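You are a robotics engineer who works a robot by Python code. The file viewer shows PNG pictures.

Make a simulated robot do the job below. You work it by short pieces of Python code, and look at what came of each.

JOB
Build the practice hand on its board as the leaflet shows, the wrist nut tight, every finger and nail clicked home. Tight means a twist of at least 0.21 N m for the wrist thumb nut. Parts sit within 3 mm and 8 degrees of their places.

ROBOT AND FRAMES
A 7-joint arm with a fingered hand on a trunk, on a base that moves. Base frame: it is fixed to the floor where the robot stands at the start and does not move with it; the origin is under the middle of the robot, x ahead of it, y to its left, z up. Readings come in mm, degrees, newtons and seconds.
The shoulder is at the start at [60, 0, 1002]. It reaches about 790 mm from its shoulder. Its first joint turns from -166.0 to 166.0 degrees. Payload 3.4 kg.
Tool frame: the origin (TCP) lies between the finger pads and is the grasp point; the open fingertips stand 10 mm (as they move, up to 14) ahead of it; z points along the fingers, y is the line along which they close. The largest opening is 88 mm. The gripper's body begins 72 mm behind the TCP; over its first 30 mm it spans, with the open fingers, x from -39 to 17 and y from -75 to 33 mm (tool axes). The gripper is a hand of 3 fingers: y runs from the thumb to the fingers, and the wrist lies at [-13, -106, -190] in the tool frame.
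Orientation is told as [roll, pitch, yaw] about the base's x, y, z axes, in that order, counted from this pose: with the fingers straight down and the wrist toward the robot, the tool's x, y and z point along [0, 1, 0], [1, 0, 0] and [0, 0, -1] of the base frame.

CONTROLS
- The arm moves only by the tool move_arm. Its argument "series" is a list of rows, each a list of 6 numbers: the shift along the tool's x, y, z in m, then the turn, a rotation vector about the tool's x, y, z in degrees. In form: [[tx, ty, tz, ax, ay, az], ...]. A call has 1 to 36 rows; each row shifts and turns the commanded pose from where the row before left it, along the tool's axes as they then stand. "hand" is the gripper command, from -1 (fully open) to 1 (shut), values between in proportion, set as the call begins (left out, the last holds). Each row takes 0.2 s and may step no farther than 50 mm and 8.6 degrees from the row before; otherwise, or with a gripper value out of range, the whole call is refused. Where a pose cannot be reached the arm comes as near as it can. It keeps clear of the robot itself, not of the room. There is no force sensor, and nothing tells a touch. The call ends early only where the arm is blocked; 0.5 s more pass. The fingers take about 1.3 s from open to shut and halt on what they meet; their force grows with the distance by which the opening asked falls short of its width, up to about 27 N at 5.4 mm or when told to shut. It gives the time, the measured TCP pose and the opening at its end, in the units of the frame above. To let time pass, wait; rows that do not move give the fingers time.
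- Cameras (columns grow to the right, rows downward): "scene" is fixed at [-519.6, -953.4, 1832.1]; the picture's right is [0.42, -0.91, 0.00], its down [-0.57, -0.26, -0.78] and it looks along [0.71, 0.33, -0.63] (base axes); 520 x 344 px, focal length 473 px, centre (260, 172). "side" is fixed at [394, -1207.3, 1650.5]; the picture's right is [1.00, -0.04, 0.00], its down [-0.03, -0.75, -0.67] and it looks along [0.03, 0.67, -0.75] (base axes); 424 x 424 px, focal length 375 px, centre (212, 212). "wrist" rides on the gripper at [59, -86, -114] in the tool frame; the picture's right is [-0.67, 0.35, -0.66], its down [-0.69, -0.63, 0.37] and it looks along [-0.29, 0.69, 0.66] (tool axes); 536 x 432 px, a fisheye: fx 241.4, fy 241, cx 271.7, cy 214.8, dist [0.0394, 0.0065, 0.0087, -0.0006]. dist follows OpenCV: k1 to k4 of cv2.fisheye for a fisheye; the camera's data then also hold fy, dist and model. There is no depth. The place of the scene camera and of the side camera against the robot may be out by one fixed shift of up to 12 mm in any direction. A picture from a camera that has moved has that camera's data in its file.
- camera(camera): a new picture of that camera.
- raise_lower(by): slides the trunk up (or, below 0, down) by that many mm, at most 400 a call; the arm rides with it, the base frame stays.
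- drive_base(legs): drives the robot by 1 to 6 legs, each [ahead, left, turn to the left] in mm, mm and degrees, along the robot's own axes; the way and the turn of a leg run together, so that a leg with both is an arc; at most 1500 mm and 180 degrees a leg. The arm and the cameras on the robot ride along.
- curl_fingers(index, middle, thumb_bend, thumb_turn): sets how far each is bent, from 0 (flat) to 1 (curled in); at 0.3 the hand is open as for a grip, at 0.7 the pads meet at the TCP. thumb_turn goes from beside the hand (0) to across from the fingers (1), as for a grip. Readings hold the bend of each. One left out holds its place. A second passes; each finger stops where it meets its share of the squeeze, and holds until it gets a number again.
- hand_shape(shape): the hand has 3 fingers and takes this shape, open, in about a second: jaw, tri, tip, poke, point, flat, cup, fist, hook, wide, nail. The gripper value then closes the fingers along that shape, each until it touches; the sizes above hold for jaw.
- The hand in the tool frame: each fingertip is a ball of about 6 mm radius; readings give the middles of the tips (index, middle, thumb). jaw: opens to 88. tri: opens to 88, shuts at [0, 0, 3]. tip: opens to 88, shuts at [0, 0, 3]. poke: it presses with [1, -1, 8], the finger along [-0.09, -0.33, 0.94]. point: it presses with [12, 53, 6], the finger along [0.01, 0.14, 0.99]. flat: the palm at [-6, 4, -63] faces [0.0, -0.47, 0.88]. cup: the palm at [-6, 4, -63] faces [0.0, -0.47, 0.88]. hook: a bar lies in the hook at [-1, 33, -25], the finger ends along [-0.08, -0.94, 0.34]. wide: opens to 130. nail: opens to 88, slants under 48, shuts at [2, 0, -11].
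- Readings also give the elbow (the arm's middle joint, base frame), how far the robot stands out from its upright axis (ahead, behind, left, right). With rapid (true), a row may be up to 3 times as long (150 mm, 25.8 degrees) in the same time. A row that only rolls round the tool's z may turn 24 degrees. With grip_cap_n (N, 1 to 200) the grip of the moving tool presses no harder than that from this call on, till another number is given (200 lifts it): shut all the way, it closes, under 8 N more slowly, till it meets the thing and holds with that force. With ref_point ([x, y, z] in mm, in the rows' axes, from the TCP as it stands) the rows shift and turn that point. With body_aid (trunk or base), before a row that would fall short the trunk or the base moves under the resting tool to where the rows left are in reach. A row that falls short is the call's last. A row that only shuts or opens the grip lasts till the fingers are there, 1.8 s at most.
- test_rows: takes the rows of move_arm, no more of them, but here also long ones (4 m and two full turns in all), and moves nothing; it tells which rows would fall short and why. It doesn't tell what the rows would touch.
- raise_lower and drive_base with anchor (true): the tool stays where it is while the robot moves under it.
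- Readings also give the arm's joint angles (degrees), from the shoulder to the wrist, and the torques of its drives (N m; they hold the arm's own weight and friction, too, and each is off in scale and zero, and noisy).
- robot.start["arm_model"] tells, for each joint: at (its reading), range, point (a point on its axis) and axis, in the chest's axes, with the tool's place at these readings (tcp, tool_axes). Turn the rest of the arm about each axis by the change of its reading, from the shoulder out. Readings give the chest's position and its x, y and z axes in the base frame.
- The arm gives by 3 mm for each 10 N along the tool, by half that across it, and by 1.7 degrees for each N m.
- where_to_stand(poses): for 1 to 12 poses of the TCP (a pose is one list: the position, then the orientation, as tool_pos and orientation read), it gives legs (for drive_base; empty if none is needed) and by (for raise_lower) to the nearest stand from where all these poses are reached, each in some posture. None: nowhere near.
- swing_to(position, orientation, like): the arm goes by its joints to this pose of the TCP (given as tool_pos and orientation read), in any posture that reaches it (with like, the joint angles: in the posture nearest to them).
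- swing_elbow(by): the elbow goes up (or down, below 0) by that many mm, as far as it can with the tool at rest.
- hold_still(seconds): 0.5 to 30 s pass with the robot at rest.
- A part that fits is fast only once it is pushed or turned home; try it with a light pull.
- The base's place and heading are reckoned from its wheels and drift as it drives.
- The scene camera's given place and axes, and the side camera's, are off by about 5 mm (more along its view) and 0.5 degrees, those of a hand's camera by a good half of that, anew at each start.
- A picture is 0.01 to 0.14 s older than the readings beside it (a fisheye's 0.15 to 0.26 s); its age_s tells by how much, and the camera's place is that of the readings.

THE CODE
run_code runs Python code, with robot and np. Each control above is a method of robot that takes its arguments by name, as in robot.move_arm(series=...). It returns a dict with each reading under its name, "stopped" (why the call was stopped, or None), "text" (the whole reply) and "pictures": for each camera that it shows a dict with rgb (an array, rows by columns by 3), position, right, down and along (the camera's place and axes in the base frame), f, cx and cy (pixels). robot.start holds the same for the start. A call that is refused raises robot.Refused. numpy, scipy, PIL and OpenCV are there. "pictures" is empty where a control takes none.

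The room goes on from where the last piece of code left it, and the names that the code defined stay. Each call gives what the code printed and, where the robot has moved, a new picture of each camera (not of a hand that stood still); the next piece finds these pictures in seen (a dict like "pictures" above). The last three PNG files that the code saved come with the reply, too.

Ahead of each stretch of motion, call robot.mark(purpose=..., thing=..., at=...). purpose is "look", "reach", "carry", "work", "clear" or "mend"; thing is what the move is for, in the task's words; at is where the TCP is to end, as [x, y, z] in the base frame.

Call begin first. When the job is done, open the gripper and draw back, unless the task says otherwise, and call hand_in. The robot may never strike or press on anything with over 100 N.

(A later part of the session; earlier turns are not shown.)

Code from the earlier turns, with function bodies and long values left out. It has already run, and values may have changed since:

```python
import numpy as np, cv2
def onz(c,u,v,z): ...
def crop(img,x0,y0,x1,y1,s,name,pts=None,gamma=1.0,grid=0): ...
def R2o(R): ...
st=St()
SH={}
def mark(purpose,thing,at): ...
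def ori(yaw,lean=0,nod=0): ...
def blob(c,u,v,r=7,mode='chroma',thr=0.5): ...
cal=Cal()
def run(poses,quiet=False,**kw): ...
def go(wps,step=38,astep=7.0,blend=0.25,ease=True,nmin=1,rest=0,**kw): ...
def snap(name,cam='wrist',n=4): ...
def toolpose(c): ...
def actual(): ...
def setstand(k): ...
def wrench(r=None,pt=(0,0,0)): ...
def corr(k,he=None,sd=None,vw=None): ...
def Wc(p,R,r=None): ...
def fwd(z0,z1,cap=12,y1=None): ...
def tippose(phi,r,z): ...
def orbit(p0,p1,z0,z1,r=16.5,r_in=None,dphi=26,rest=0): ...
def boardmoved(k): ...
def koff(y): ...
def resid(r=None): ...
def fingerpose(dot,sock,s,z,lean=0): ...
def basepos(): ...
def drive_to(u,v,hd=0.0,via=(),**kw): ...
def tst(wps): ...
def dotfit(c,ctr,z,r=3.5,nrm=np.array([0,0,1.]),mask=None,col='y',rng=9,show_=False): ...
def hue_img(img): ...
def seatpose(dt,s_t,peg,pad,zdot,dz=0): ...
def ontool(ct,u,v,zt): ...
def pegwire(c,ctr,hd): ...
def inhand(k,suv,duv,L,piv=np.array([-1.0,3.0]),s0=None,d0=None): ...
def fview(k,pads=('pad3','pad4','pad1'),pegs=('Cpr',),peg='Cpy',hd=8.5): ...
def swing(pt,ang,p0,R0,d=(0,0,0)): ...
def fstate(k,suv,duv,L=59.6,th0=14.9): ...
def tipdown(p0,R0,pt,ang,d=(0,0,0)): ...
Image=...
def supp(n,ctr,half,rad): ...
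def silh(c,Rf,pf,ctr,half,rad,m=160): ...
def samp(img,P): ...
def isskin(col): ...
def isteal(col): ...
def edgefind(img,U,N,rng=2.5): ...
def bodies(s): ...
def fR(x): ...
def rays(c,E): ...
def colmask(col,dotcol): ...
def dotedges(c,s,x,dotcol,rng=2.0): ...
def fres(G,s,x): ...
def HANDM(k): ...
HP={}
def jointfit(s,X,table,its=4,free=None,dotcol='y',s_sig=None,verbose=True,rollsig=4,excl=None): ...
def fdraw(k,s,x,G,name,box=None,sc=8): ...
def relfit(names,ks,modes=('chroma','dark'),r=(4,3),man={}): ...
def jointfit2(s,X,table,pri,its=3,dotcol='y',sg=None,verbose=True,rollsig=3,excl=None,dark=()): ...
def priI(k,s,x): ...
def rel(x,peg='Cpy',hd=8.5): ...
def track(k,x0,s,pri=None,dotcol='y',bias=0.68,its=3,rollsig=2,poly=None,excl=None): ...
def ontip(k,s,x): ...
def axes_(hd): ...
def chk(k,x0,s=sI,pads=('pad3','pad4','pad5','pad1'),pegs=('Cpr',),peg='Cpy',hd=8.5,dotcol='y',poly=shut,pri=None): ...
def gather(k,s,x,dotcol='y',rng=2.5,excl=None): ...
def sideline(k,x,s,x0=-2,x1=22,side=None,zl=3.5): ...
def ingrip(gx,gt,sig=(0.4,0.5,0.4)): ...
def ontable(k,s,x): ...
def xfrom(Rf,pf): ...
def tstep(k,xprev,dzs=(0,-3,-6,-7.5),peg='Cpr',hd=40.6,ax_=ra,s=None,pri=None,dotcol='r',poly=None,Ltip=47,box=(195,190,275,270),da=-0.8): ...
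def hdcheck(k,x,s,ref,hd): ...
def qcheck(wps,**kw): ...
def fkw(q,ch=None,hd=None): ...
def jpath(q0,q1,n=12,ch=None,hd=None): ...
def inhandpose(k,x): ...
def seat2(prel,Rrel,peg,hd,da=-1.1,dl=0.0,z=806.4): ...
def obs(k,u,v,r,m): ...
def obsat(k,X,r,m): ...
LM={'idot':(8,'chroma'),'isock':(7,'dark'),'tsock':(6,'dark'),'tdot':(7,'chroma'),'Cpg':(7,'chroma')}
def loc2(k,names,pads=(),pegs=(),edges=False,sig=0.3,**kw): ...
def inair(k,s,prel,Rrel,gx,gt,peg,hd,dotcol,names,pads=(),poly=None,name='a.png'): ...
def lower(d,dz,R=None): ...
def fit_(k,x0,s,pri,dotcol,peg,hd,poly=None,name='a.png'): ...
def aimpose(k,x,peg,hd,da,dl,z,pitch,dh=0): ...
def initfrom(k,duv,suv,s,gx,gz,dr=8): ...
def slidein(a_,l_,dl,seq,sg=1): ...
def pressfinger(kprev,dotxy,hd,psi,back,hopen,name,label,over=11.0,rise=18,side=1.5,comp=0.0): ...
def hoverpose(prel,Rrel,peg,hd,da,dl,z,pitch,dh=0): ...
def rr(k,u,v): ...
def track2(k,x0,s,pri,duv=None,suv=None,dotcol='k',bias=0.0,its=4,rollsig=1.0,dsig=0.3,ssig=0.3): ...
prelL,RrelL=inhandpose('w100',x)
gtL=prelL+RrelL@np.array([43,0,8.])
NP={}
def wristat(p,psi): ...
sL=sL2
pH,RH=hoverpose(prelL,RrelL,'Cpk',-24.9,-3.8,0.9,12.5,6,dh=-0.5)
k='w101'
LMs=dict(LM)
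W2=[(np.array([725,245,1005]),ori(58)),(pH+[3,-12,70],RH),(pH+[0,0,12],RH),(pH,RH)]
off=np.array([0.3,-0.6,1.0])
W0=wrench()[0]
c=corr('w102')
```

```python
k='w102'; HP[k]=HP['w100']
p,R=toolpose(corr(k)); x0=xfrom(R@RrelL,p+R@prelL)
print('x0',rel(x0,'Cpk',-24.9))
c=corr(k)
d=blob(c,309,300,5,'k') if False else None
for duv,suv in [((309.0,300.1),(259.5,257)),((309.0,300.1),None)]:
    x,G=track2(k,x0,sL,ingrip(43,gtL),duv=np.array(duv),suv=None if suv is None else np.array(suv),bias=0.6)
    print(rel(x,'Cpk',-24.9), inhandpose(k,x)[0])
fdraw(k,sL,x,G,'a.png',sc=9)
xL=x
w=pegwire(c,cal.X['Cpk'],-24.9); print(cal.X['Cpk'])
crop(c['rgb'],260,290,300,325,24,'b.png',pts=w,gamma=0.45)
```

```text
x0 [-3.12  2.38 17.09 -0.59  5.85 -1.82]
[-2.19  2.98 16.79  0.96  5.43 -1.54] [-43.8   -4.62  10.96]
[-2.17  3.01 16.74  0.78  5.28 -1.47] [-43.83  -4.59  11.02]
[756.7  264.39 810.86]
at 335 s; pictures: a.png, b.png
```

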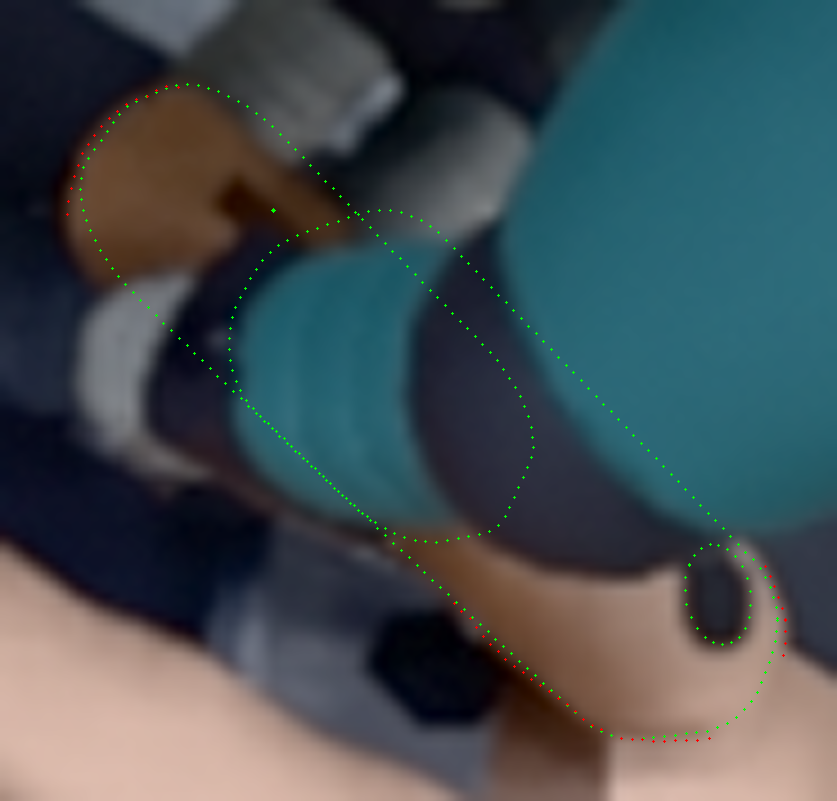

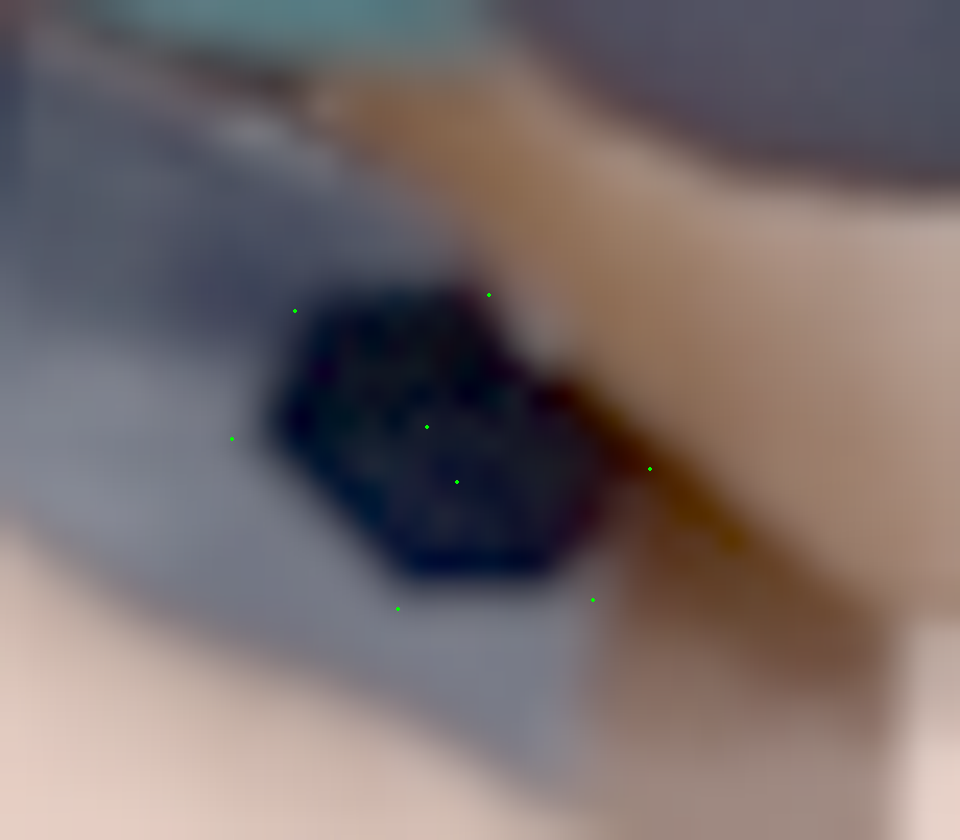

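```python
print(wrench(), W0)
for kk in ['w96','w97','w98','w99','w100','w101','w102']:
    if kk in SH:
        s=SH[kk]; print(kk, np.round(s['p']-s['cp'],2), np.round(wrench(s['r'])[0],1), np.round(toolpose(corr(kk))[0]-s['p'],2), np.round(s['r']['joint angles'],0), s['r']['chest position'])
snap('d11','side'); snap('s5','scene')
Image.fromarray(SH['d11']['rgb'].astype(np.uint8)).resize((1060,1060),Image.BICUBIC).save('a.png')
Image.fromarray(SH['s5']['rgb'].astype(np.uint8)).resize((1300,860),Image.BICUBIC).save('b.png')
print(st.r['text'])
```

```text
(array([ 1.43,  0.86, -0.44]), array([-0.05,  0.27,  0.2 ])) [ 1.43  0.86 -0.44]
w96 [-0.01  1.2  -0.46] [0.1 0.4 0.2] [-3.55  5.9   1.12] [-68.  27. -27.  85. -14.  41.  44.] [337.5, 318.6, 1077.0]
w97 [ 0.15 -1.21  0.35] [-0.   0.5 -0.9] [0.08 0.12 0.81] [-77.  48. -32.  96. -17.  17.  67.] [337.5, 318.8, 1077.0]
w98 [-0.55 -0.37  1.36] [-0.4 -0.1  1.5] [-0.72 -0.03  0.76] [-78.  58. -32.  92. -15.  14.  72.] [337.3, 318.8, 1077.1]
w99 [-0.28  0.15  2.86] [-3.5 -1.2  8.5] [-1.52  1.35  0.22] [-78.  58. -32.  91. -15.  14.  72.] [336.9, 319.7, 1076.7]
w100 [ 0.24 -0.41 -0.34] [-1.  -0.2  2.4] [ 0.01  1.41 -0.01] [-78.  58. -32.  91. -15.  14.  72.] [337.6, 319.8, 1076.6]
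w101 [-4.54  3.31  0.9 ] [ 0.4  0.6 -0.2] [ 4.9  -3.18 -1.49] [-65.  30. -24.  80. -12.  42.  41.] [151.0, -210.7, 1076.2]
w102 [-0.19  0.42  4.44] [ 1.4  0.9 -0.4] [ 1.13  1.19 -0.75] [-31.  64.  16.  61.   6.  22. -42.] [151.3, -210.8, 1076.2]
time_s: 335.3
tool_pos: [772.1, 32.7, 828.8]
orientation: [-5.8, -0.4, 50.2]
width: 3.6
shape: jaw
bend: [0.69, 0.7, 0.69, 1.0]
fingertips: [[3.4, 7.8, 3.9], [-9.8, 7.5, 3.3], [-1.6, -13.3, 3.3]]
joint angles: [-30.9, 64.1, 16.1, 60.8, 6.1, 21.7, -42.3]
joint torques: [-0.34, -13.56, 1.59, -4.83, 0.13, -0.47, 0.08]
elbow: [449.8, -169.1, 1159.7]
joints allow a turn about the tool's z of: [90.0, -30.0]
trunk travel left (down, up): [-550.0, 40.0]
robot x, y, heading: [151.8, -213.9, -19.1]
stands out: [538.0, 267.0, 472.0, 271.0]
chest position: [151.3, -210.8, 1076.2]
chest axes: [[0.9462, -0.3236, 0.0001], [0.3236, 0.9462, -0.0012], [0.0003, 0.0011, 1.0]]
at 335 s; pictures: a.png, b.png
```

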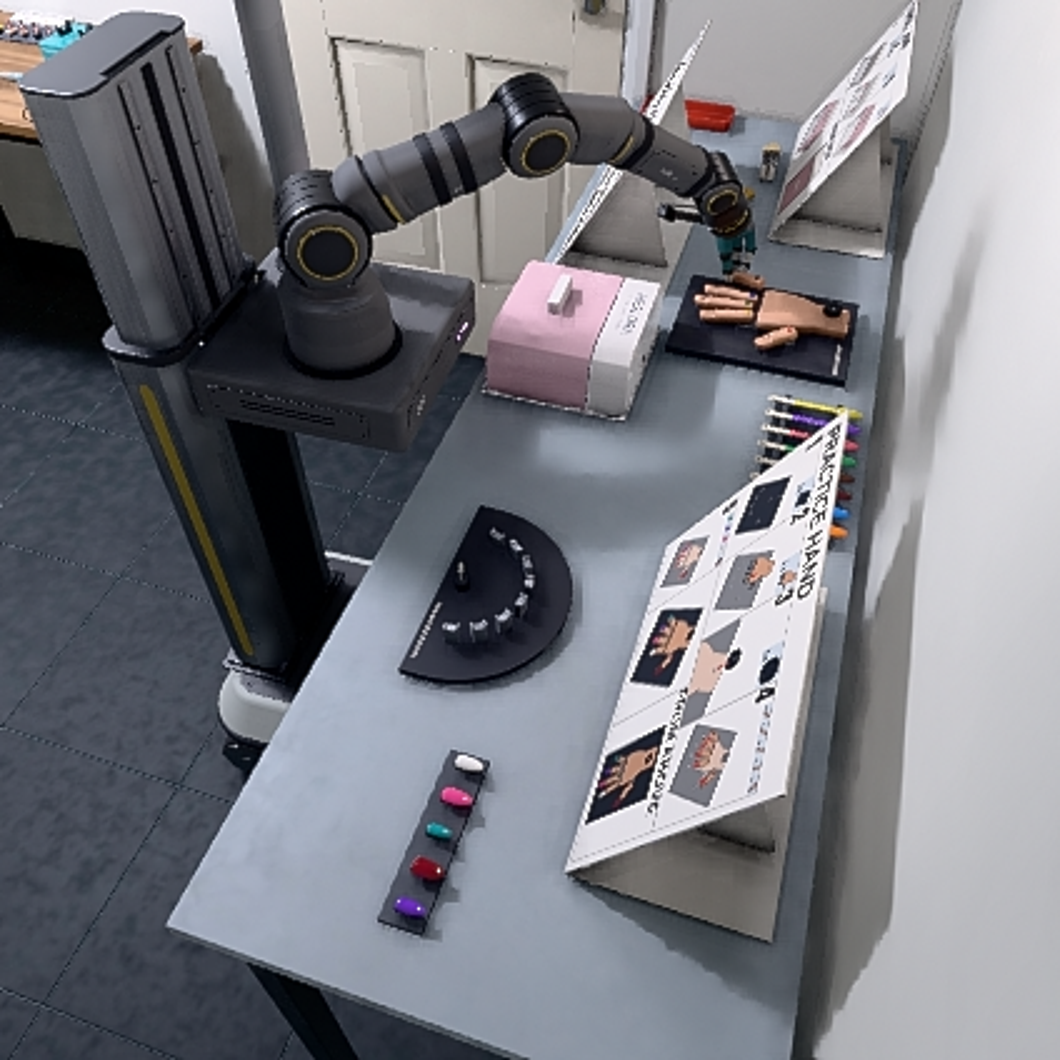

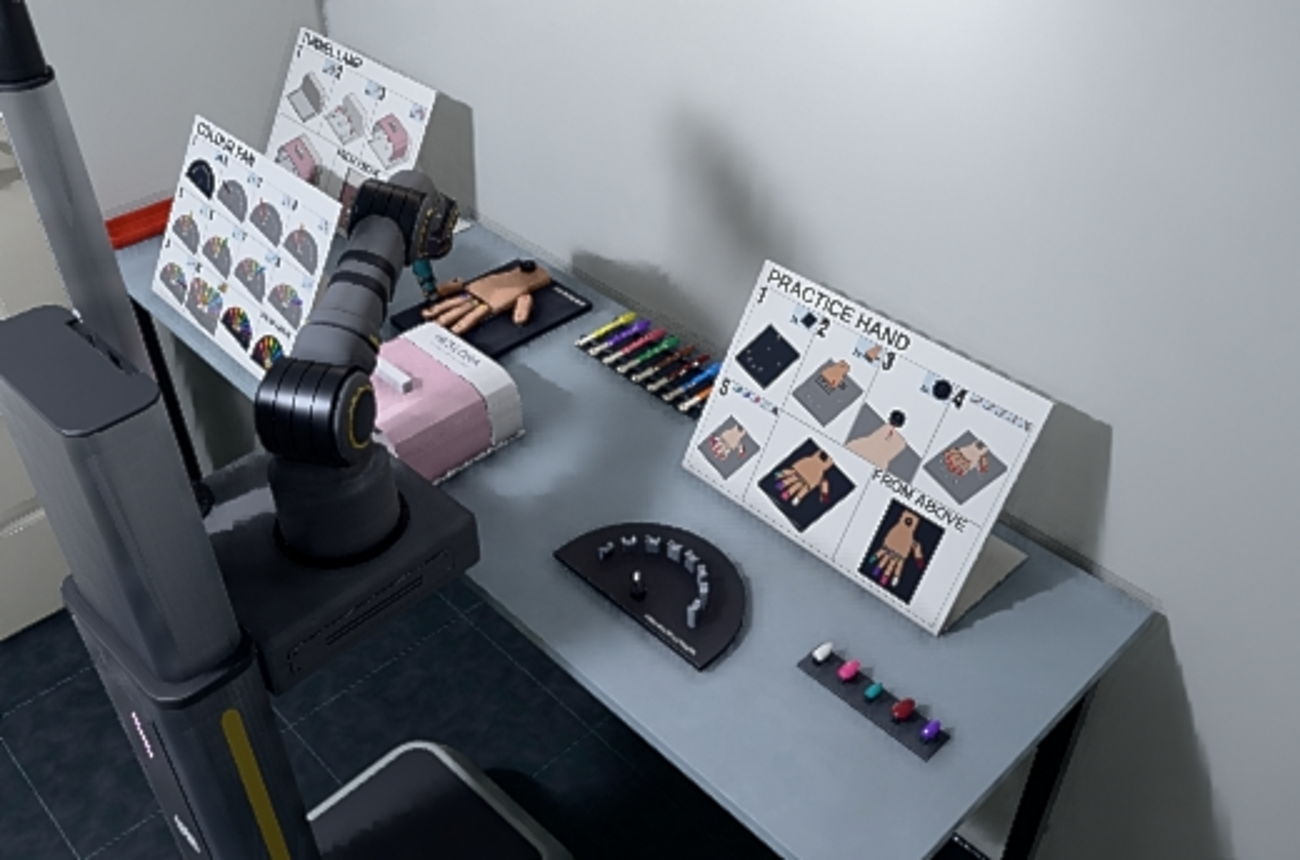

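```python
ka,kl=axes_(-24.9)
d=-1.6*ka-2.1*kl
mark('carry','little finger',st.cp+d+[0,0,-6])
p0=st.cp.copy()
run([(p0+d*f+[0,0,z],st.cR) for f,z in [(0.5,-1.2),(0.9,-3.2),(1,-5),(1,-5.8),(1,-5.8),(1,-5.8)]])
def lookL(k,prevk,xprev,gx=43):
    snap(k); HP[k]=HP['w100']
    loc2(k,['idot','isock','mdot','msock','rdot','rsock'],sxy=3,syaw=0.3,sz=2)
    prel,Rrel=inhandpose(prevk,xprev); p,R=toolpose(corr(k))
    print(p, st.p-st.cp, wrench()[0]-W0, st.r['width'])
    return xfrom(R@Rrel,p+R@prel)
x0=lookL('w104','w102',xL); print(rel(x0,'Cpk',-24.9))
crop(SH['w104']['rgb'],230,230,330,330,10,'b.png',gamma=0.7,grid=10)
```

```text
t 336.5 stop None p [713.06 284.39 823.65] o [-5.8 -0.4 70. ] w 3.6 jaw bend [0.69, 0.7, 0.69, 1.0]
   q [-30.5  64.5  16.5  62.    6.1  20.4 -42.8] elbow [ 483.59  -14.27 1159.9 ] base [ 213.97 -151.71] 0.2 chest z 1076.2 tq [-0.34, -12.74, 1.72, -5.05, 0.12, -0.46, 0.03]
   read-cmd [ 0.77 -0.43  2.84] [ 0.41 -0.06  0.11]
view w104 [ 0.56 -0.45 -0.04 -0.02 -0.06 -0.15] {'x': 0.26} edges 0  tool [712.8  285.   823.47] [-5.74 -0.39 69.8 ]
  res {'idot': [0.15, 0.35], 'isock': [0.23, -0.43], 'mdot': [0.05, -0.07], 'msock': [-0.29, -0.12], 'rdot': [0.12, 0.11], 'rsock': [-0.18, 0.18]}
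[712.8  285.   823.47] [ 0.77 -0.43  2.84] [-2.3  -1.86  1.36] 3.6
[-3.56 -0.67  9.86  0.7   5.22 -1.36]
at 337 s; pictures: scene, wrist, side, b.png
```

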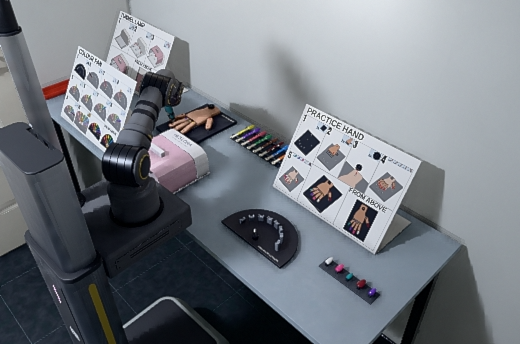

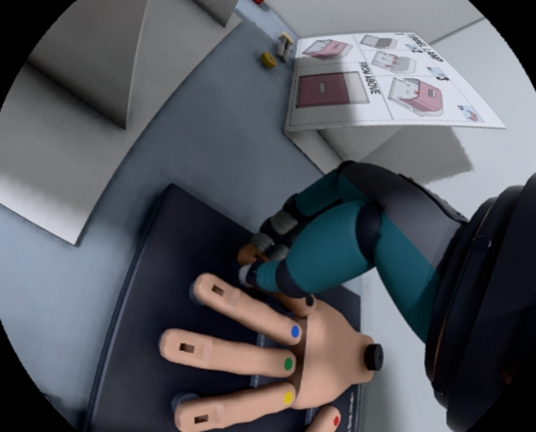

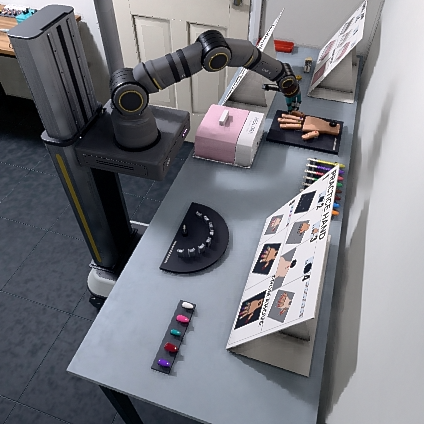

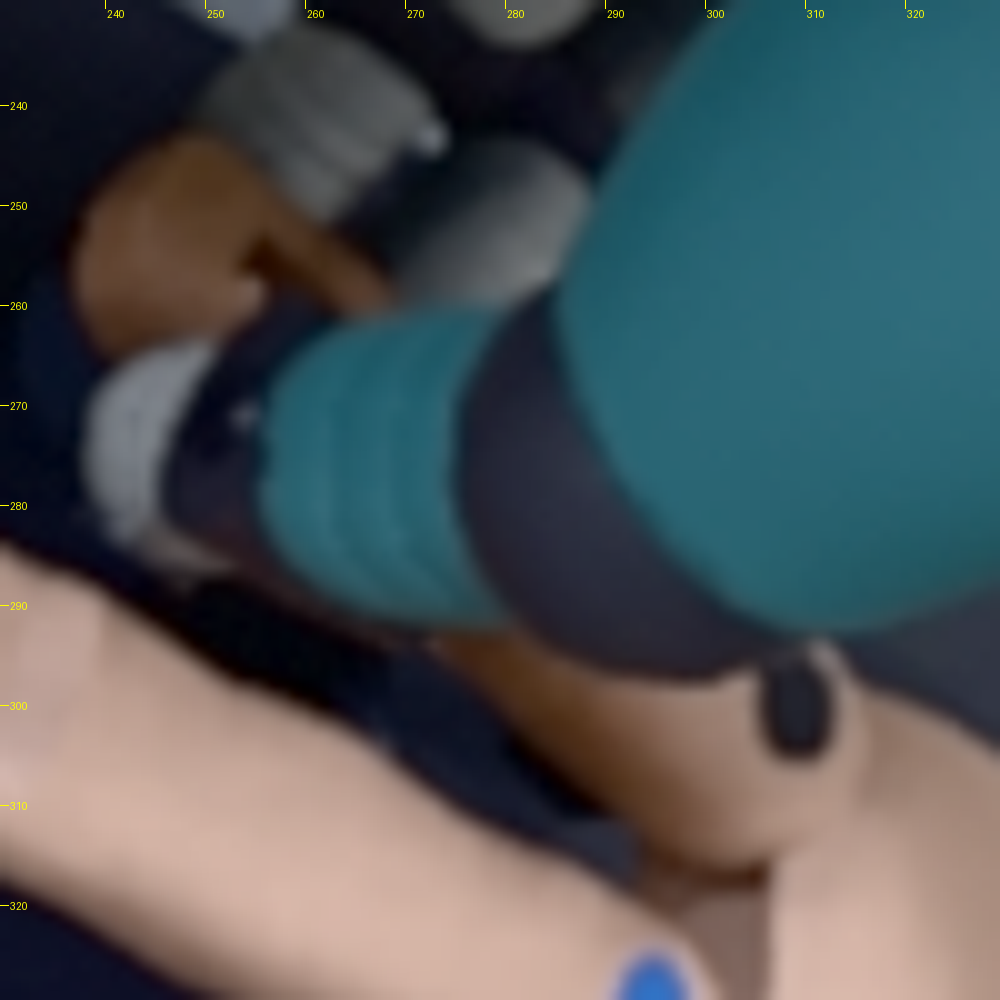

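```python
names=['idot','isock','mdot','msock','rdot','rsock']
loc2('w102',names,sxy=3,syaw=0.3,sz=2); print(toolpose(corr('w102'))[0])
loc2('w103',names,sxy=3,syaw=0.3,sz=2); print(toolpose(corr('w103'))[0])
for k,duv in [('w102',(309.0,300.1)),('w104',(309.0,300.3))]:
    p,R=toolpose(corr(k)); x0=xfrom(R@RrelL,p+R@prelL)
    x,G=track2(k,x0,sL,ingrip(43,gtL),duv=np.array(duv),bias=0.6)
    print(k,rel(x,'Cpk',-24.9), inhandpose(k,x)[0])
    if k=='w102': xL=x
xL4=x
fdraw('w104',sL,x,G,'a.png',sc=9)
c=corr('w102'); w=pegwire(c,cal.X['Cpk'],-24.9)
crop(c['rgb'],260,290,300,325,24,'b.png',pts=w,gamma=0.8)
c=corr('w104'); w=pegwire(c,cal.X['Cpk'],-24.9)
crop(c['rgb'],265,290,305,325,24,'c.png',pts=w,gamma=0.6)
```

```text
view w102 [ 0.33 -0.46 -2.08 -0.02 -0.03 -0.07] {'x': 0.25} edges 0  tool [715.61 287.64 830.32] [-5.84 -0.49 69.84]
  res {'idot': [0.13, 0.34], 'isock': [0.42, -0.35], 'mdot': [-0.06, 0.0], 'msock': [-0.18, -0.09], 'rdot': [0.05, 0.12], 'rsock': [-0.25, 0.03]}
[715.61 287.64 830.32]
view w103 [ 0.32 -0.46 -2.08 -0.02 -0.03 -0.07] {'x': 0.25} edges 0  tool [715.6  287.64 830.32] [-5.84 -0.49 69.84]
  res {'idot': [0.13, 0.34], 'isock': [0.43, -0.35], 'mdot': [-0.06, -0.0], 'msock': [-0.18, -0.09], 'rdot': [0.06, 0.13], 'rsock': [-0.25, 0.03]}
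[715.6  287.64 830.32]
w102 [-2.11  2.96 16.78  0.73  5.31 -1.47] [-43.83  -4.59  11.02]
w104 [-3.61 -0.46  9.56  1.37  4.83 -1.29] [-43.76  -4.38  11.31]
at 337 s; pictures: a.png, b.png, c.png
```

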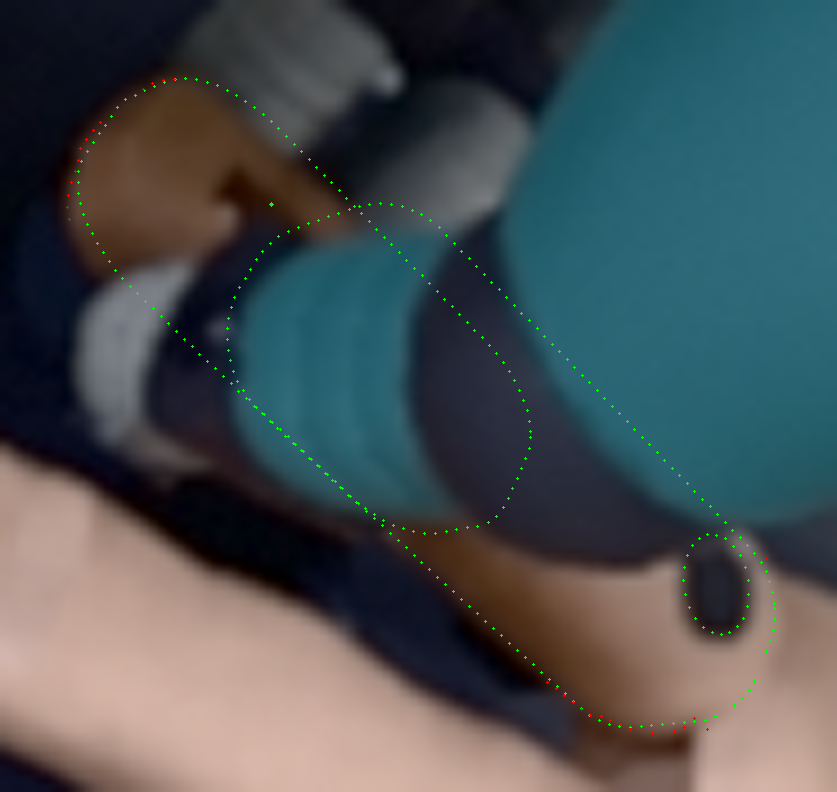

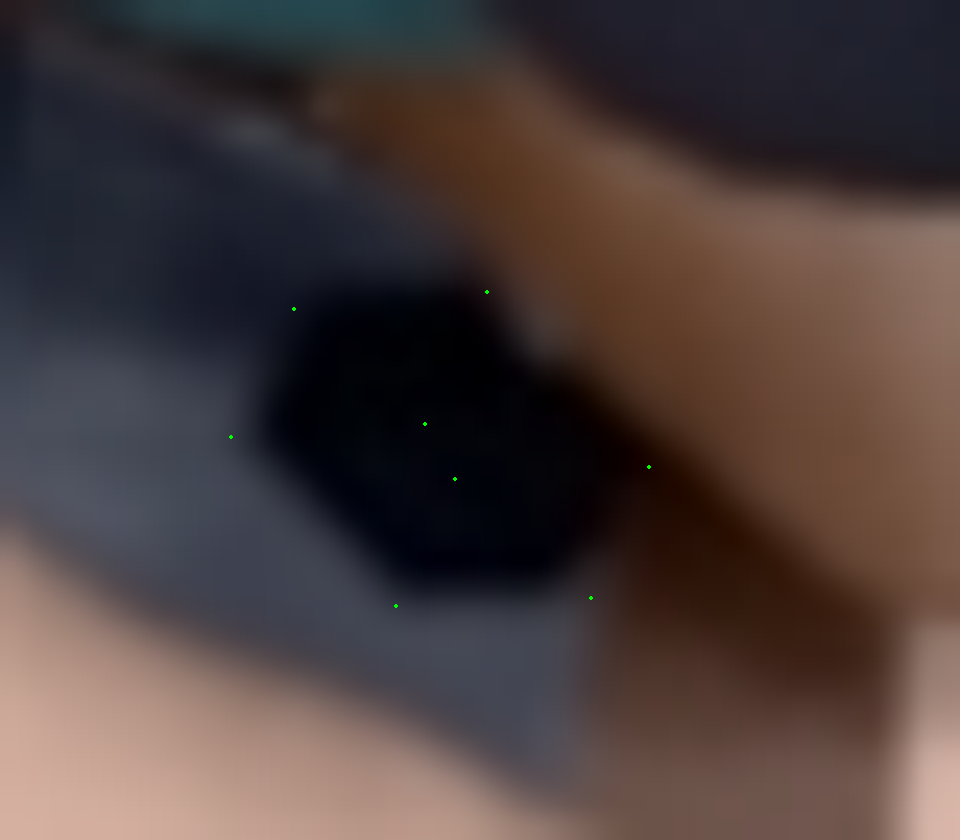

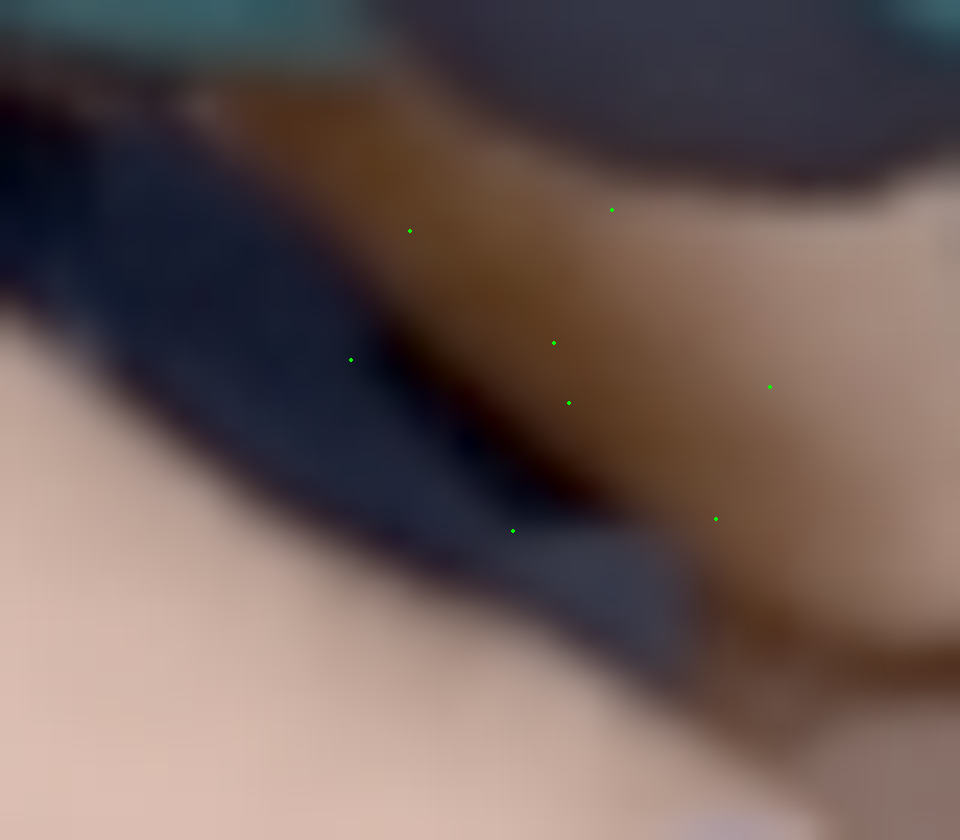

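```python
d=-0.1*ka+1.6*kl
mark('work','little finger',st.cp+d+4*ka+[0,0,-8])
p0=st.cp.copy()
run([(p0+d*f+[0,0,z],st.cR) for f,z in [(0.7,-0.1),(1,-0.2),(1,-0.2),(1,-0.2)]])
x0=lookL('w105','w104',xL4); print(rel(x0,'Cpk',-24.9))
x,G=track2('w105',x0,sL,ingrip(43,gtL),duv=np.array((309.0,300.3)),bias=0.6); print(rel(x,'Cpk',-24.9)); xL5=x
fdraw('w105',sL,x,G,'a.png',sc=9)
```

```text
t 337.4 stop None p [713.15 286.23 823.55] o [-5.8 -0.4 70. ] w 3.6 jaw bend [0.69, 0.7, 0.69, 1.0]
   q [-30.8  64.8  16.3  61.4   6.   20.6 -42.5] elbow [ 481.76  -12.05 1159.3 ] base [ 213.97 -151.71] 0.2 chest z 1076.2 tq [-0.37, -12.99, 1.48, -5.2, 0.12, -0.42, 0.05]
   read-cmd [ 0.27 -0.09  2.94] [ 0.41 -0.06  0.11]
view w105 [ 0.02 -0.5  -0.78 -0.02 -0.06 -0.08] {'x': 0.29} edges 0  tool [712.64 286.48 822.52] [-5.78 -0.37 69.81]
  res {'idot': [0.14, 0.29], 'isock': [0.28, -0.45], 'mdot': [0.04, -0.01], 'msock': [-0.28, -0.11], 'rdot': [0.13, 0.1], 'rsock': [-0.24, 0.16]}
[712.64 286.48 822.52] [ 0.27 -0.09  2.94] [-2.37 -1.74  0.83] 3.6
[-4.38  0.83  8.64  1.39  4.87 -1.28]
[-4.41  0.7   8.73  1.35  5.   -1.29]
at 337 s; pictures: scene, wrist, side, a.png
```

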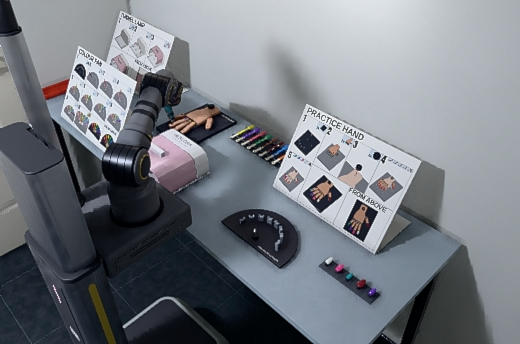

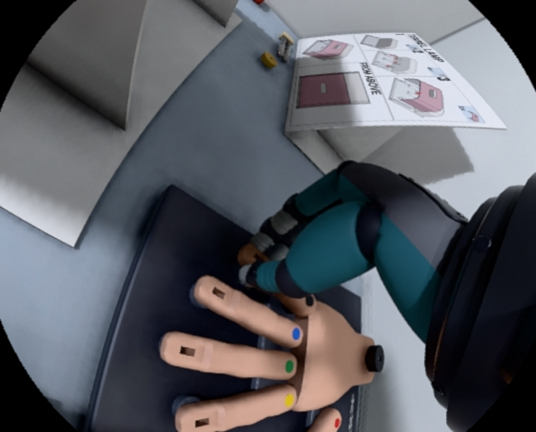

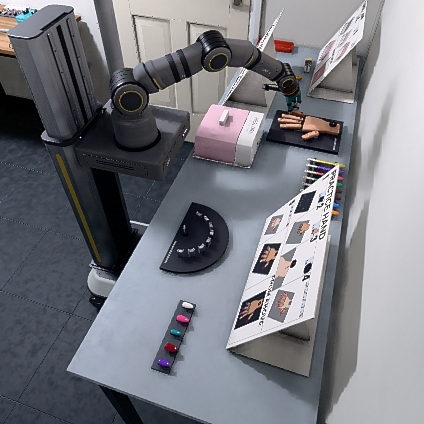

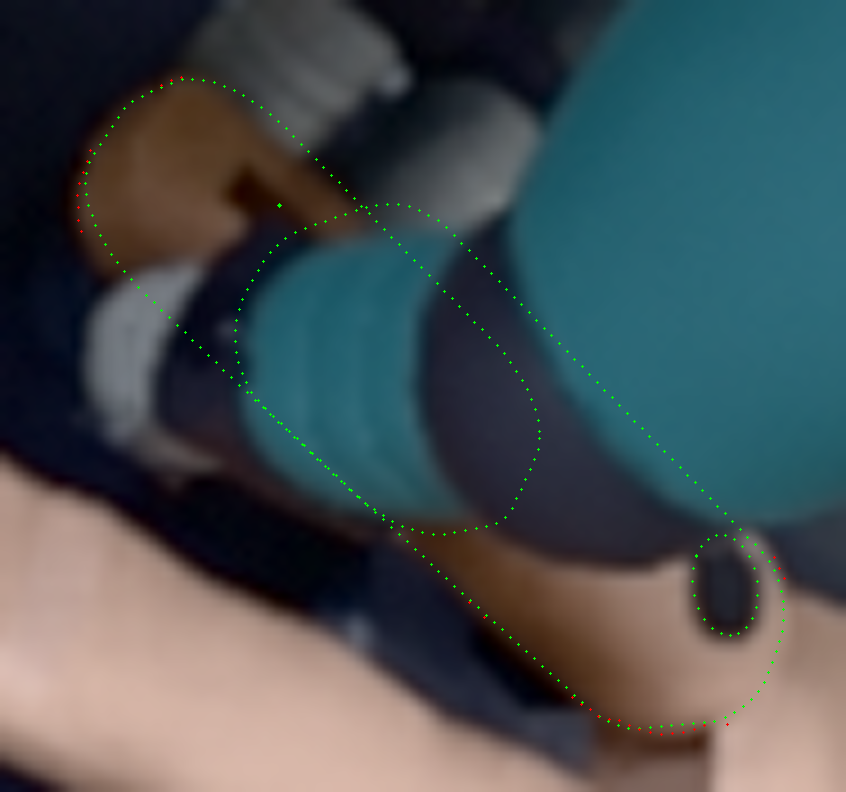

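```python
slidein(ka,kl,0.15,[(0.2,0,0),(0.3,-0.4,0.2),(0.3,-1.5,0.5),(0.5,-2.6,1.2),(1.4,-2.8,1.6),(2.4,-2.8,2),(3.4,-2.9,2.4),(4.3,-3.2,3),(4.7,-3.6,3.8),(4.3,-4.2,4.6)]+[(3.9,-4.8,5.2)]*4)
x0=lookL('w106','w105',xL5); print(rel(x0,'Cpk',-24.9))
crop(SH['w106']['rgb'],230,230,330,330,10,'b.png',gamma=0.7,grid=10)
```

```text
t 340.3 stop None p [716.51 285.74 817.35] o [-0.6 -0.2 69.7] w 3.5 jaw bend [0.69, 0.69, 0.69, 1.0]
   q [-28.1  69.2  19.7  54.8   7.5  26.7 -44.6] elbow [ 489.82  -16.01 1142.4 ] base [ 213.97 -151.71] 0.2 chest z 1076.7 tq [-1.28, -13.18, 2.72, -4.74, 0.36, -0.32, 0.03]
   read-cmd [-0.22  1.02  1.53] [ 0.22  0.01 -0.19]
view w106 [-1.79 -0.94 -0.72 -0.02 -0.04 -0.02] {'x': 0.33} edges 0  tool [717.17 285.61 817.95] [-0.66 -0.13 69.75]
  res {'idot': [0.1, 0.39], 'isock': [0.22, -0.4], 'mdot': [0.0, -0.04], 'msock': [-0.1, -0.02], 'rdot': [0.12, 0.04], 'rsock': [-0.32, 0.06]}
[717.17 285.61 817.95] [-0.22  1.02  1.53] [-0.73 -2.46  0.95] 3.5
[-0.71  1.69  0.23  1.34 -0.09 -0.75]
at 340 s; pictures: scene, wrist, side, b.png
```

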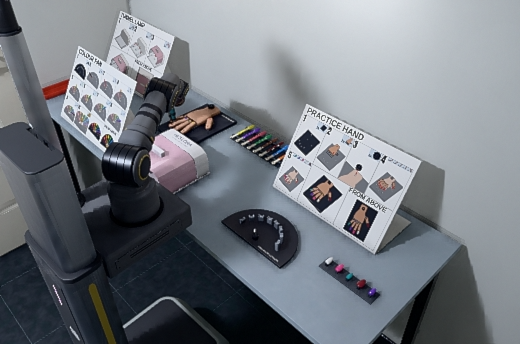

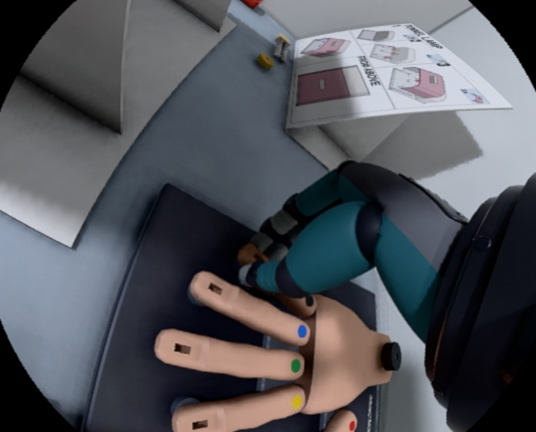

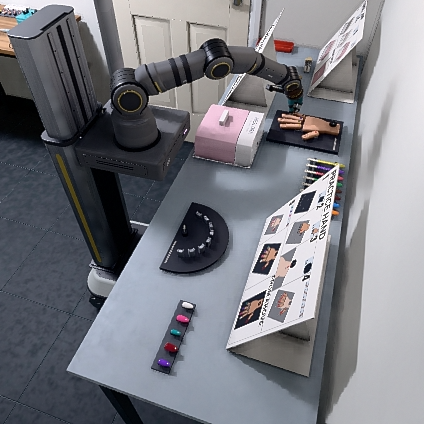

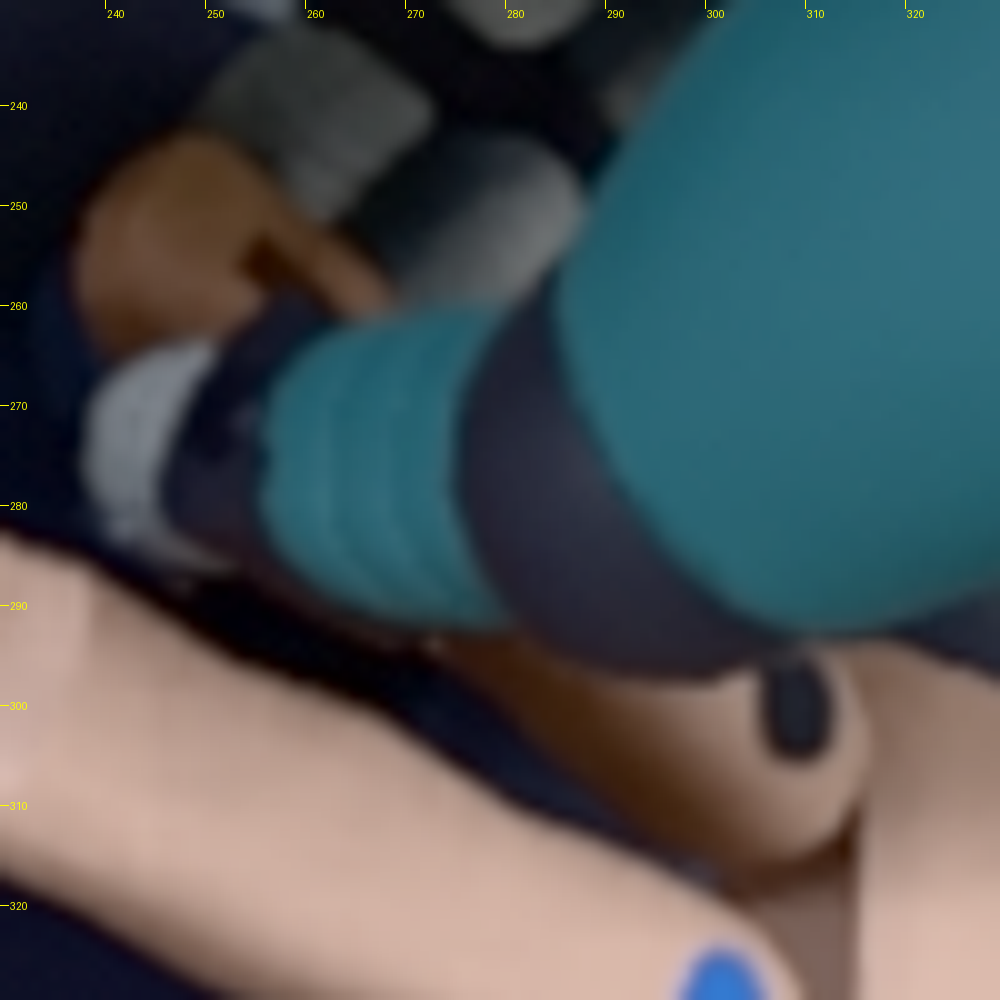

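```python
x,G=track2('w106',x0,sL,ingrip(43,gtL),duv=np.array((309.1,300.3)),bias=0.6); print(rel(x,'Cpk',-24.9)); xL6=x
Rf=fR(x); sock=Rf@np.array([sL[0],0,sL[7]])+x[:3]; dot=Rf@np.array([0,0,sL[1]])+x[:3]
print(sock,dot,cal.X['pad5'])
for s_,p_ in [('isock','pad2'),('msock','pad3'),('rsock','pad4'),('tsock','pad1')]:
    print(s_,np.round(cal.X[s_]-cal.X[p_],2))
for s_,p_ in [('idot','Cpy'),('mdot','Cpg'),('rdot','Cpb'),('tdot','Cpr')]:
    print(s_,np.round(cal.X[s_]-cal.X[p_],2), cal.X[s_])
c=corr('w106'); print(onz(c,309.1,300.3,823.2))
```

```text
[-0.73  1.16  0.33  0.91  0.03 -0.4 ]
[715.88 283.76 818.44] [756.47 265.65 823.82] [716.13 283.24 806.45]
isock [-0.16 -1.89 11.16]
msock [-0.53  0.49 11.12]
rsock [-0.31  0.8  11.15]
tsock [-0.74 -0.2  11.15]
idot [-1.08  0.02 12.16] [751.05 200.85 823.2 ]
mdot [-0.91  0.58 12.25] [747.75 223.   823.2 ]
rdot [-0.56  0.49 12.19] [751.7 244.5 823.2]
tdot [-1.11 -0.86 12.26] [815.6 175.  823.2]
[757.36 265.64 823.2 ]
at 340 s; pictures: none, as the robot has not moved
```

```python
W0=np.array([-0.7,-1.0,0.5])
pL=pressfinger('w106',np.array([756.5,265.5]),-24.9,66,5,0.58,'w107','little finger',over=13,side=0.3,comp=-2)
loc2('w107',['idot','isock','mdot','msock','rsock'],sxy=3,syaw=0.3,sz=3)
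crop(SH['w107']['rgb'],150,200,350,400,5,'b.png',gamma=0.7,grid=20)
```

```text
t 345.8 stop None p [752.55 268.   833.15] o [-0.3 -1.1 65.9] w 0.0 jaw bend [0.72, 0.72, 0.73, 1.0]
   q [-26.1  71.3  19.   48.2   8.   30.1 -43.6] elbow [ 497.16  -27.   1131.7 ] base [ 213.97 -151.71] 0.2 chest z 1076.1 tq [0.32, 0.3, -1.92, 2.56, -1.05, 2.26, -0.2]
   read-cmd [ 1.86  2.66 14.35] [ 0.88 -0.72 -0.1 ]
[[5.6, -1.0, 1.6], [-9.2, -0.1, 2.0], [-1.7, 0.9, -0.7]] [ 1.34  3.77 18.82]
view w107 [-0.3   0.34  0.11  0.    0.   -0.04] {'x': 0.54} edges 0  tool [752.5  267.55 831.69] [-0.36 -1.15 65.83]
  res {'idot': [-0.04, 0.65], 'isock': [0.45, -0.24], 'mdot': [-0.07, 0.09], 'msock': [0.09, 0.05], 'rsock': [-0.42, -0.34]}
at 346 s; pictures: scene, wrist, side, b.png
```

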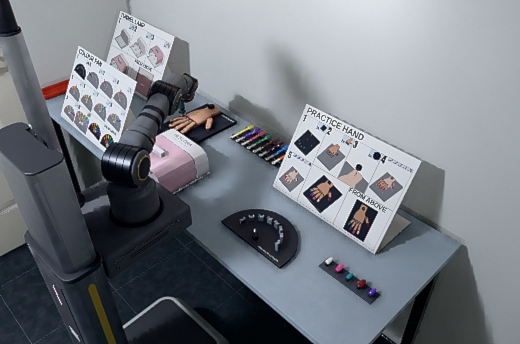

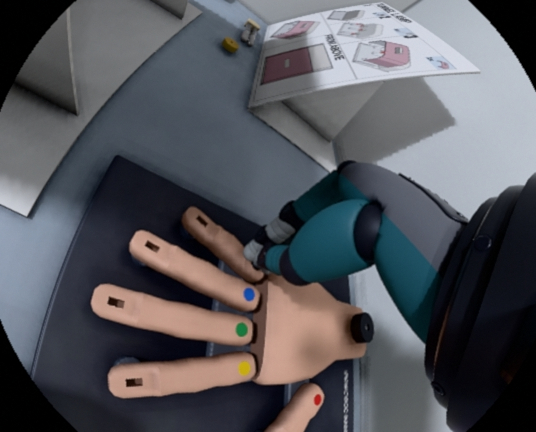

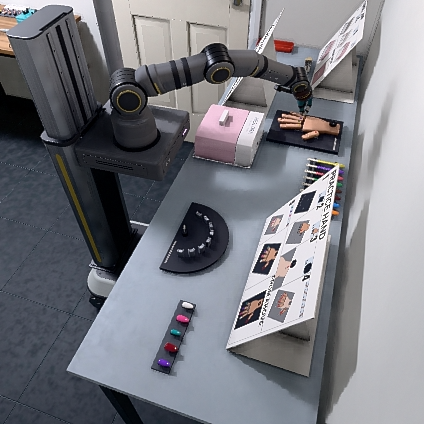

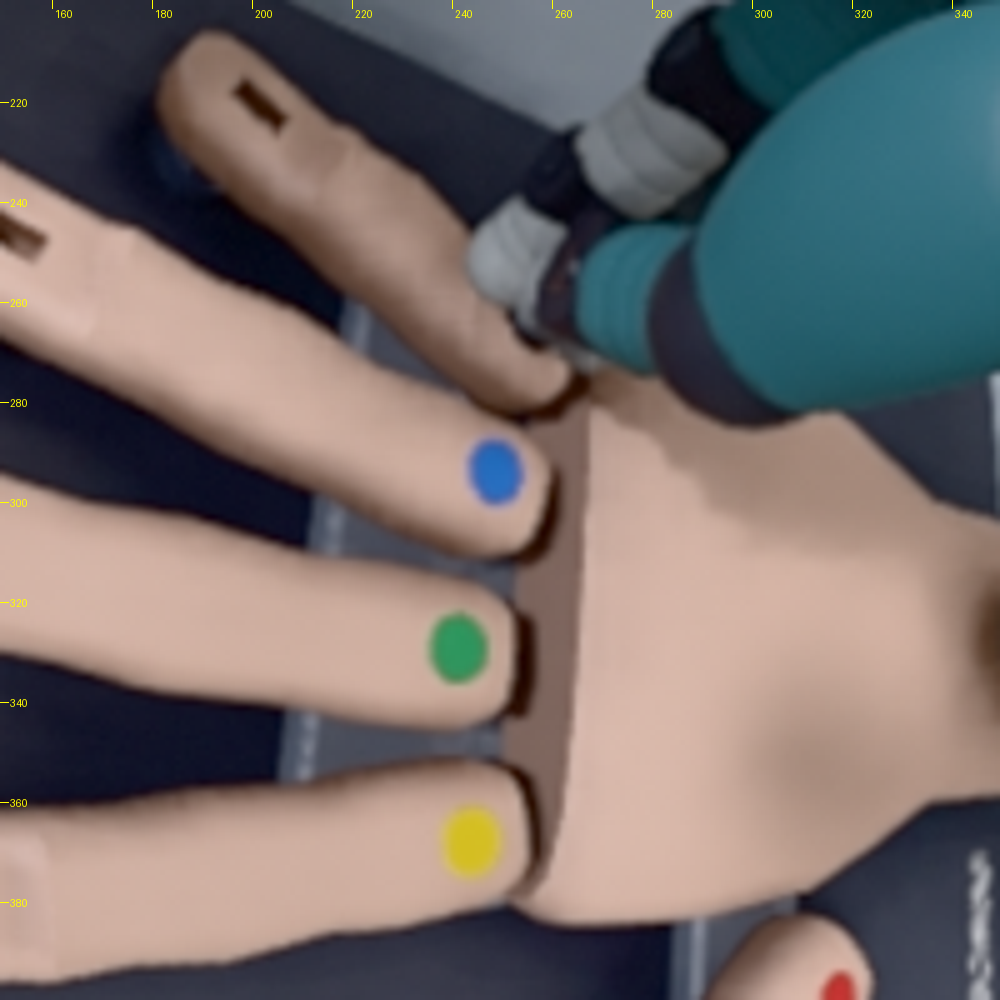

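```python
for k in ['w72','w73','w74','w75','w76','w77']:
    if k in SH: print(k,toolpose(corr(k))[0],R2o(toolpose(corr(k))[1]), corr(k)['position'])
print(NP)
Image.fromarray(SH['w74']['rgb'].astype(np.uint8)).resize((1608,1296),Image.BICUBIC).save('a.png')
Image.fromarray(SH['w75']['rgb'].astype(np.uint8)).resize((1072,864),Image.BICUBIC).save('b.png')
Image.fromarray(SH['w73']['rgb'].astype(np.uint8)).resize((1072,864),Image.BICUBIC).save('c.png')
```

```text
w72 [815.85 171.03 831.31] [  0.76  -0.4  -49.18] [801.61 269.88 940.89]
w73 [ 659.65 -413.66  870.31] [ -0.12  -0.14 -31.12] [ 616.76 -322.91  979.43]
w74 [ 660.27 -715.95  870.32] [ -0.06  -0.12 -30.73] [ 616.73 -625.63  979.53]
w75 [ 681.09 -719.72  793.11] [  0.09   0.1  -35.52] [ 645.41 -626.54  902.79]
w76 [ 681.09 -719.72  793.11] [  0.09   0.1  -35.52] [ 645.41 -626.54  902.79]
w77 [688.84 224.52 860.04] [ 0.13  0.08 89.66] [633.31 141.64 969.72]
{'white': array([ 594.73, -599.08,  800.  ]), 'pink': array([ 594.72, -635.9 ,  800.  ]), 'teal': array([ 591.16, -672.85,  800.  ]), 'red': array([ 592.9, -709.7,  800. ]), 'purple': array([ 590.6 , -746.37,  800.  ])}
at 346 s; pictures: a.png, b.png, c.png
```

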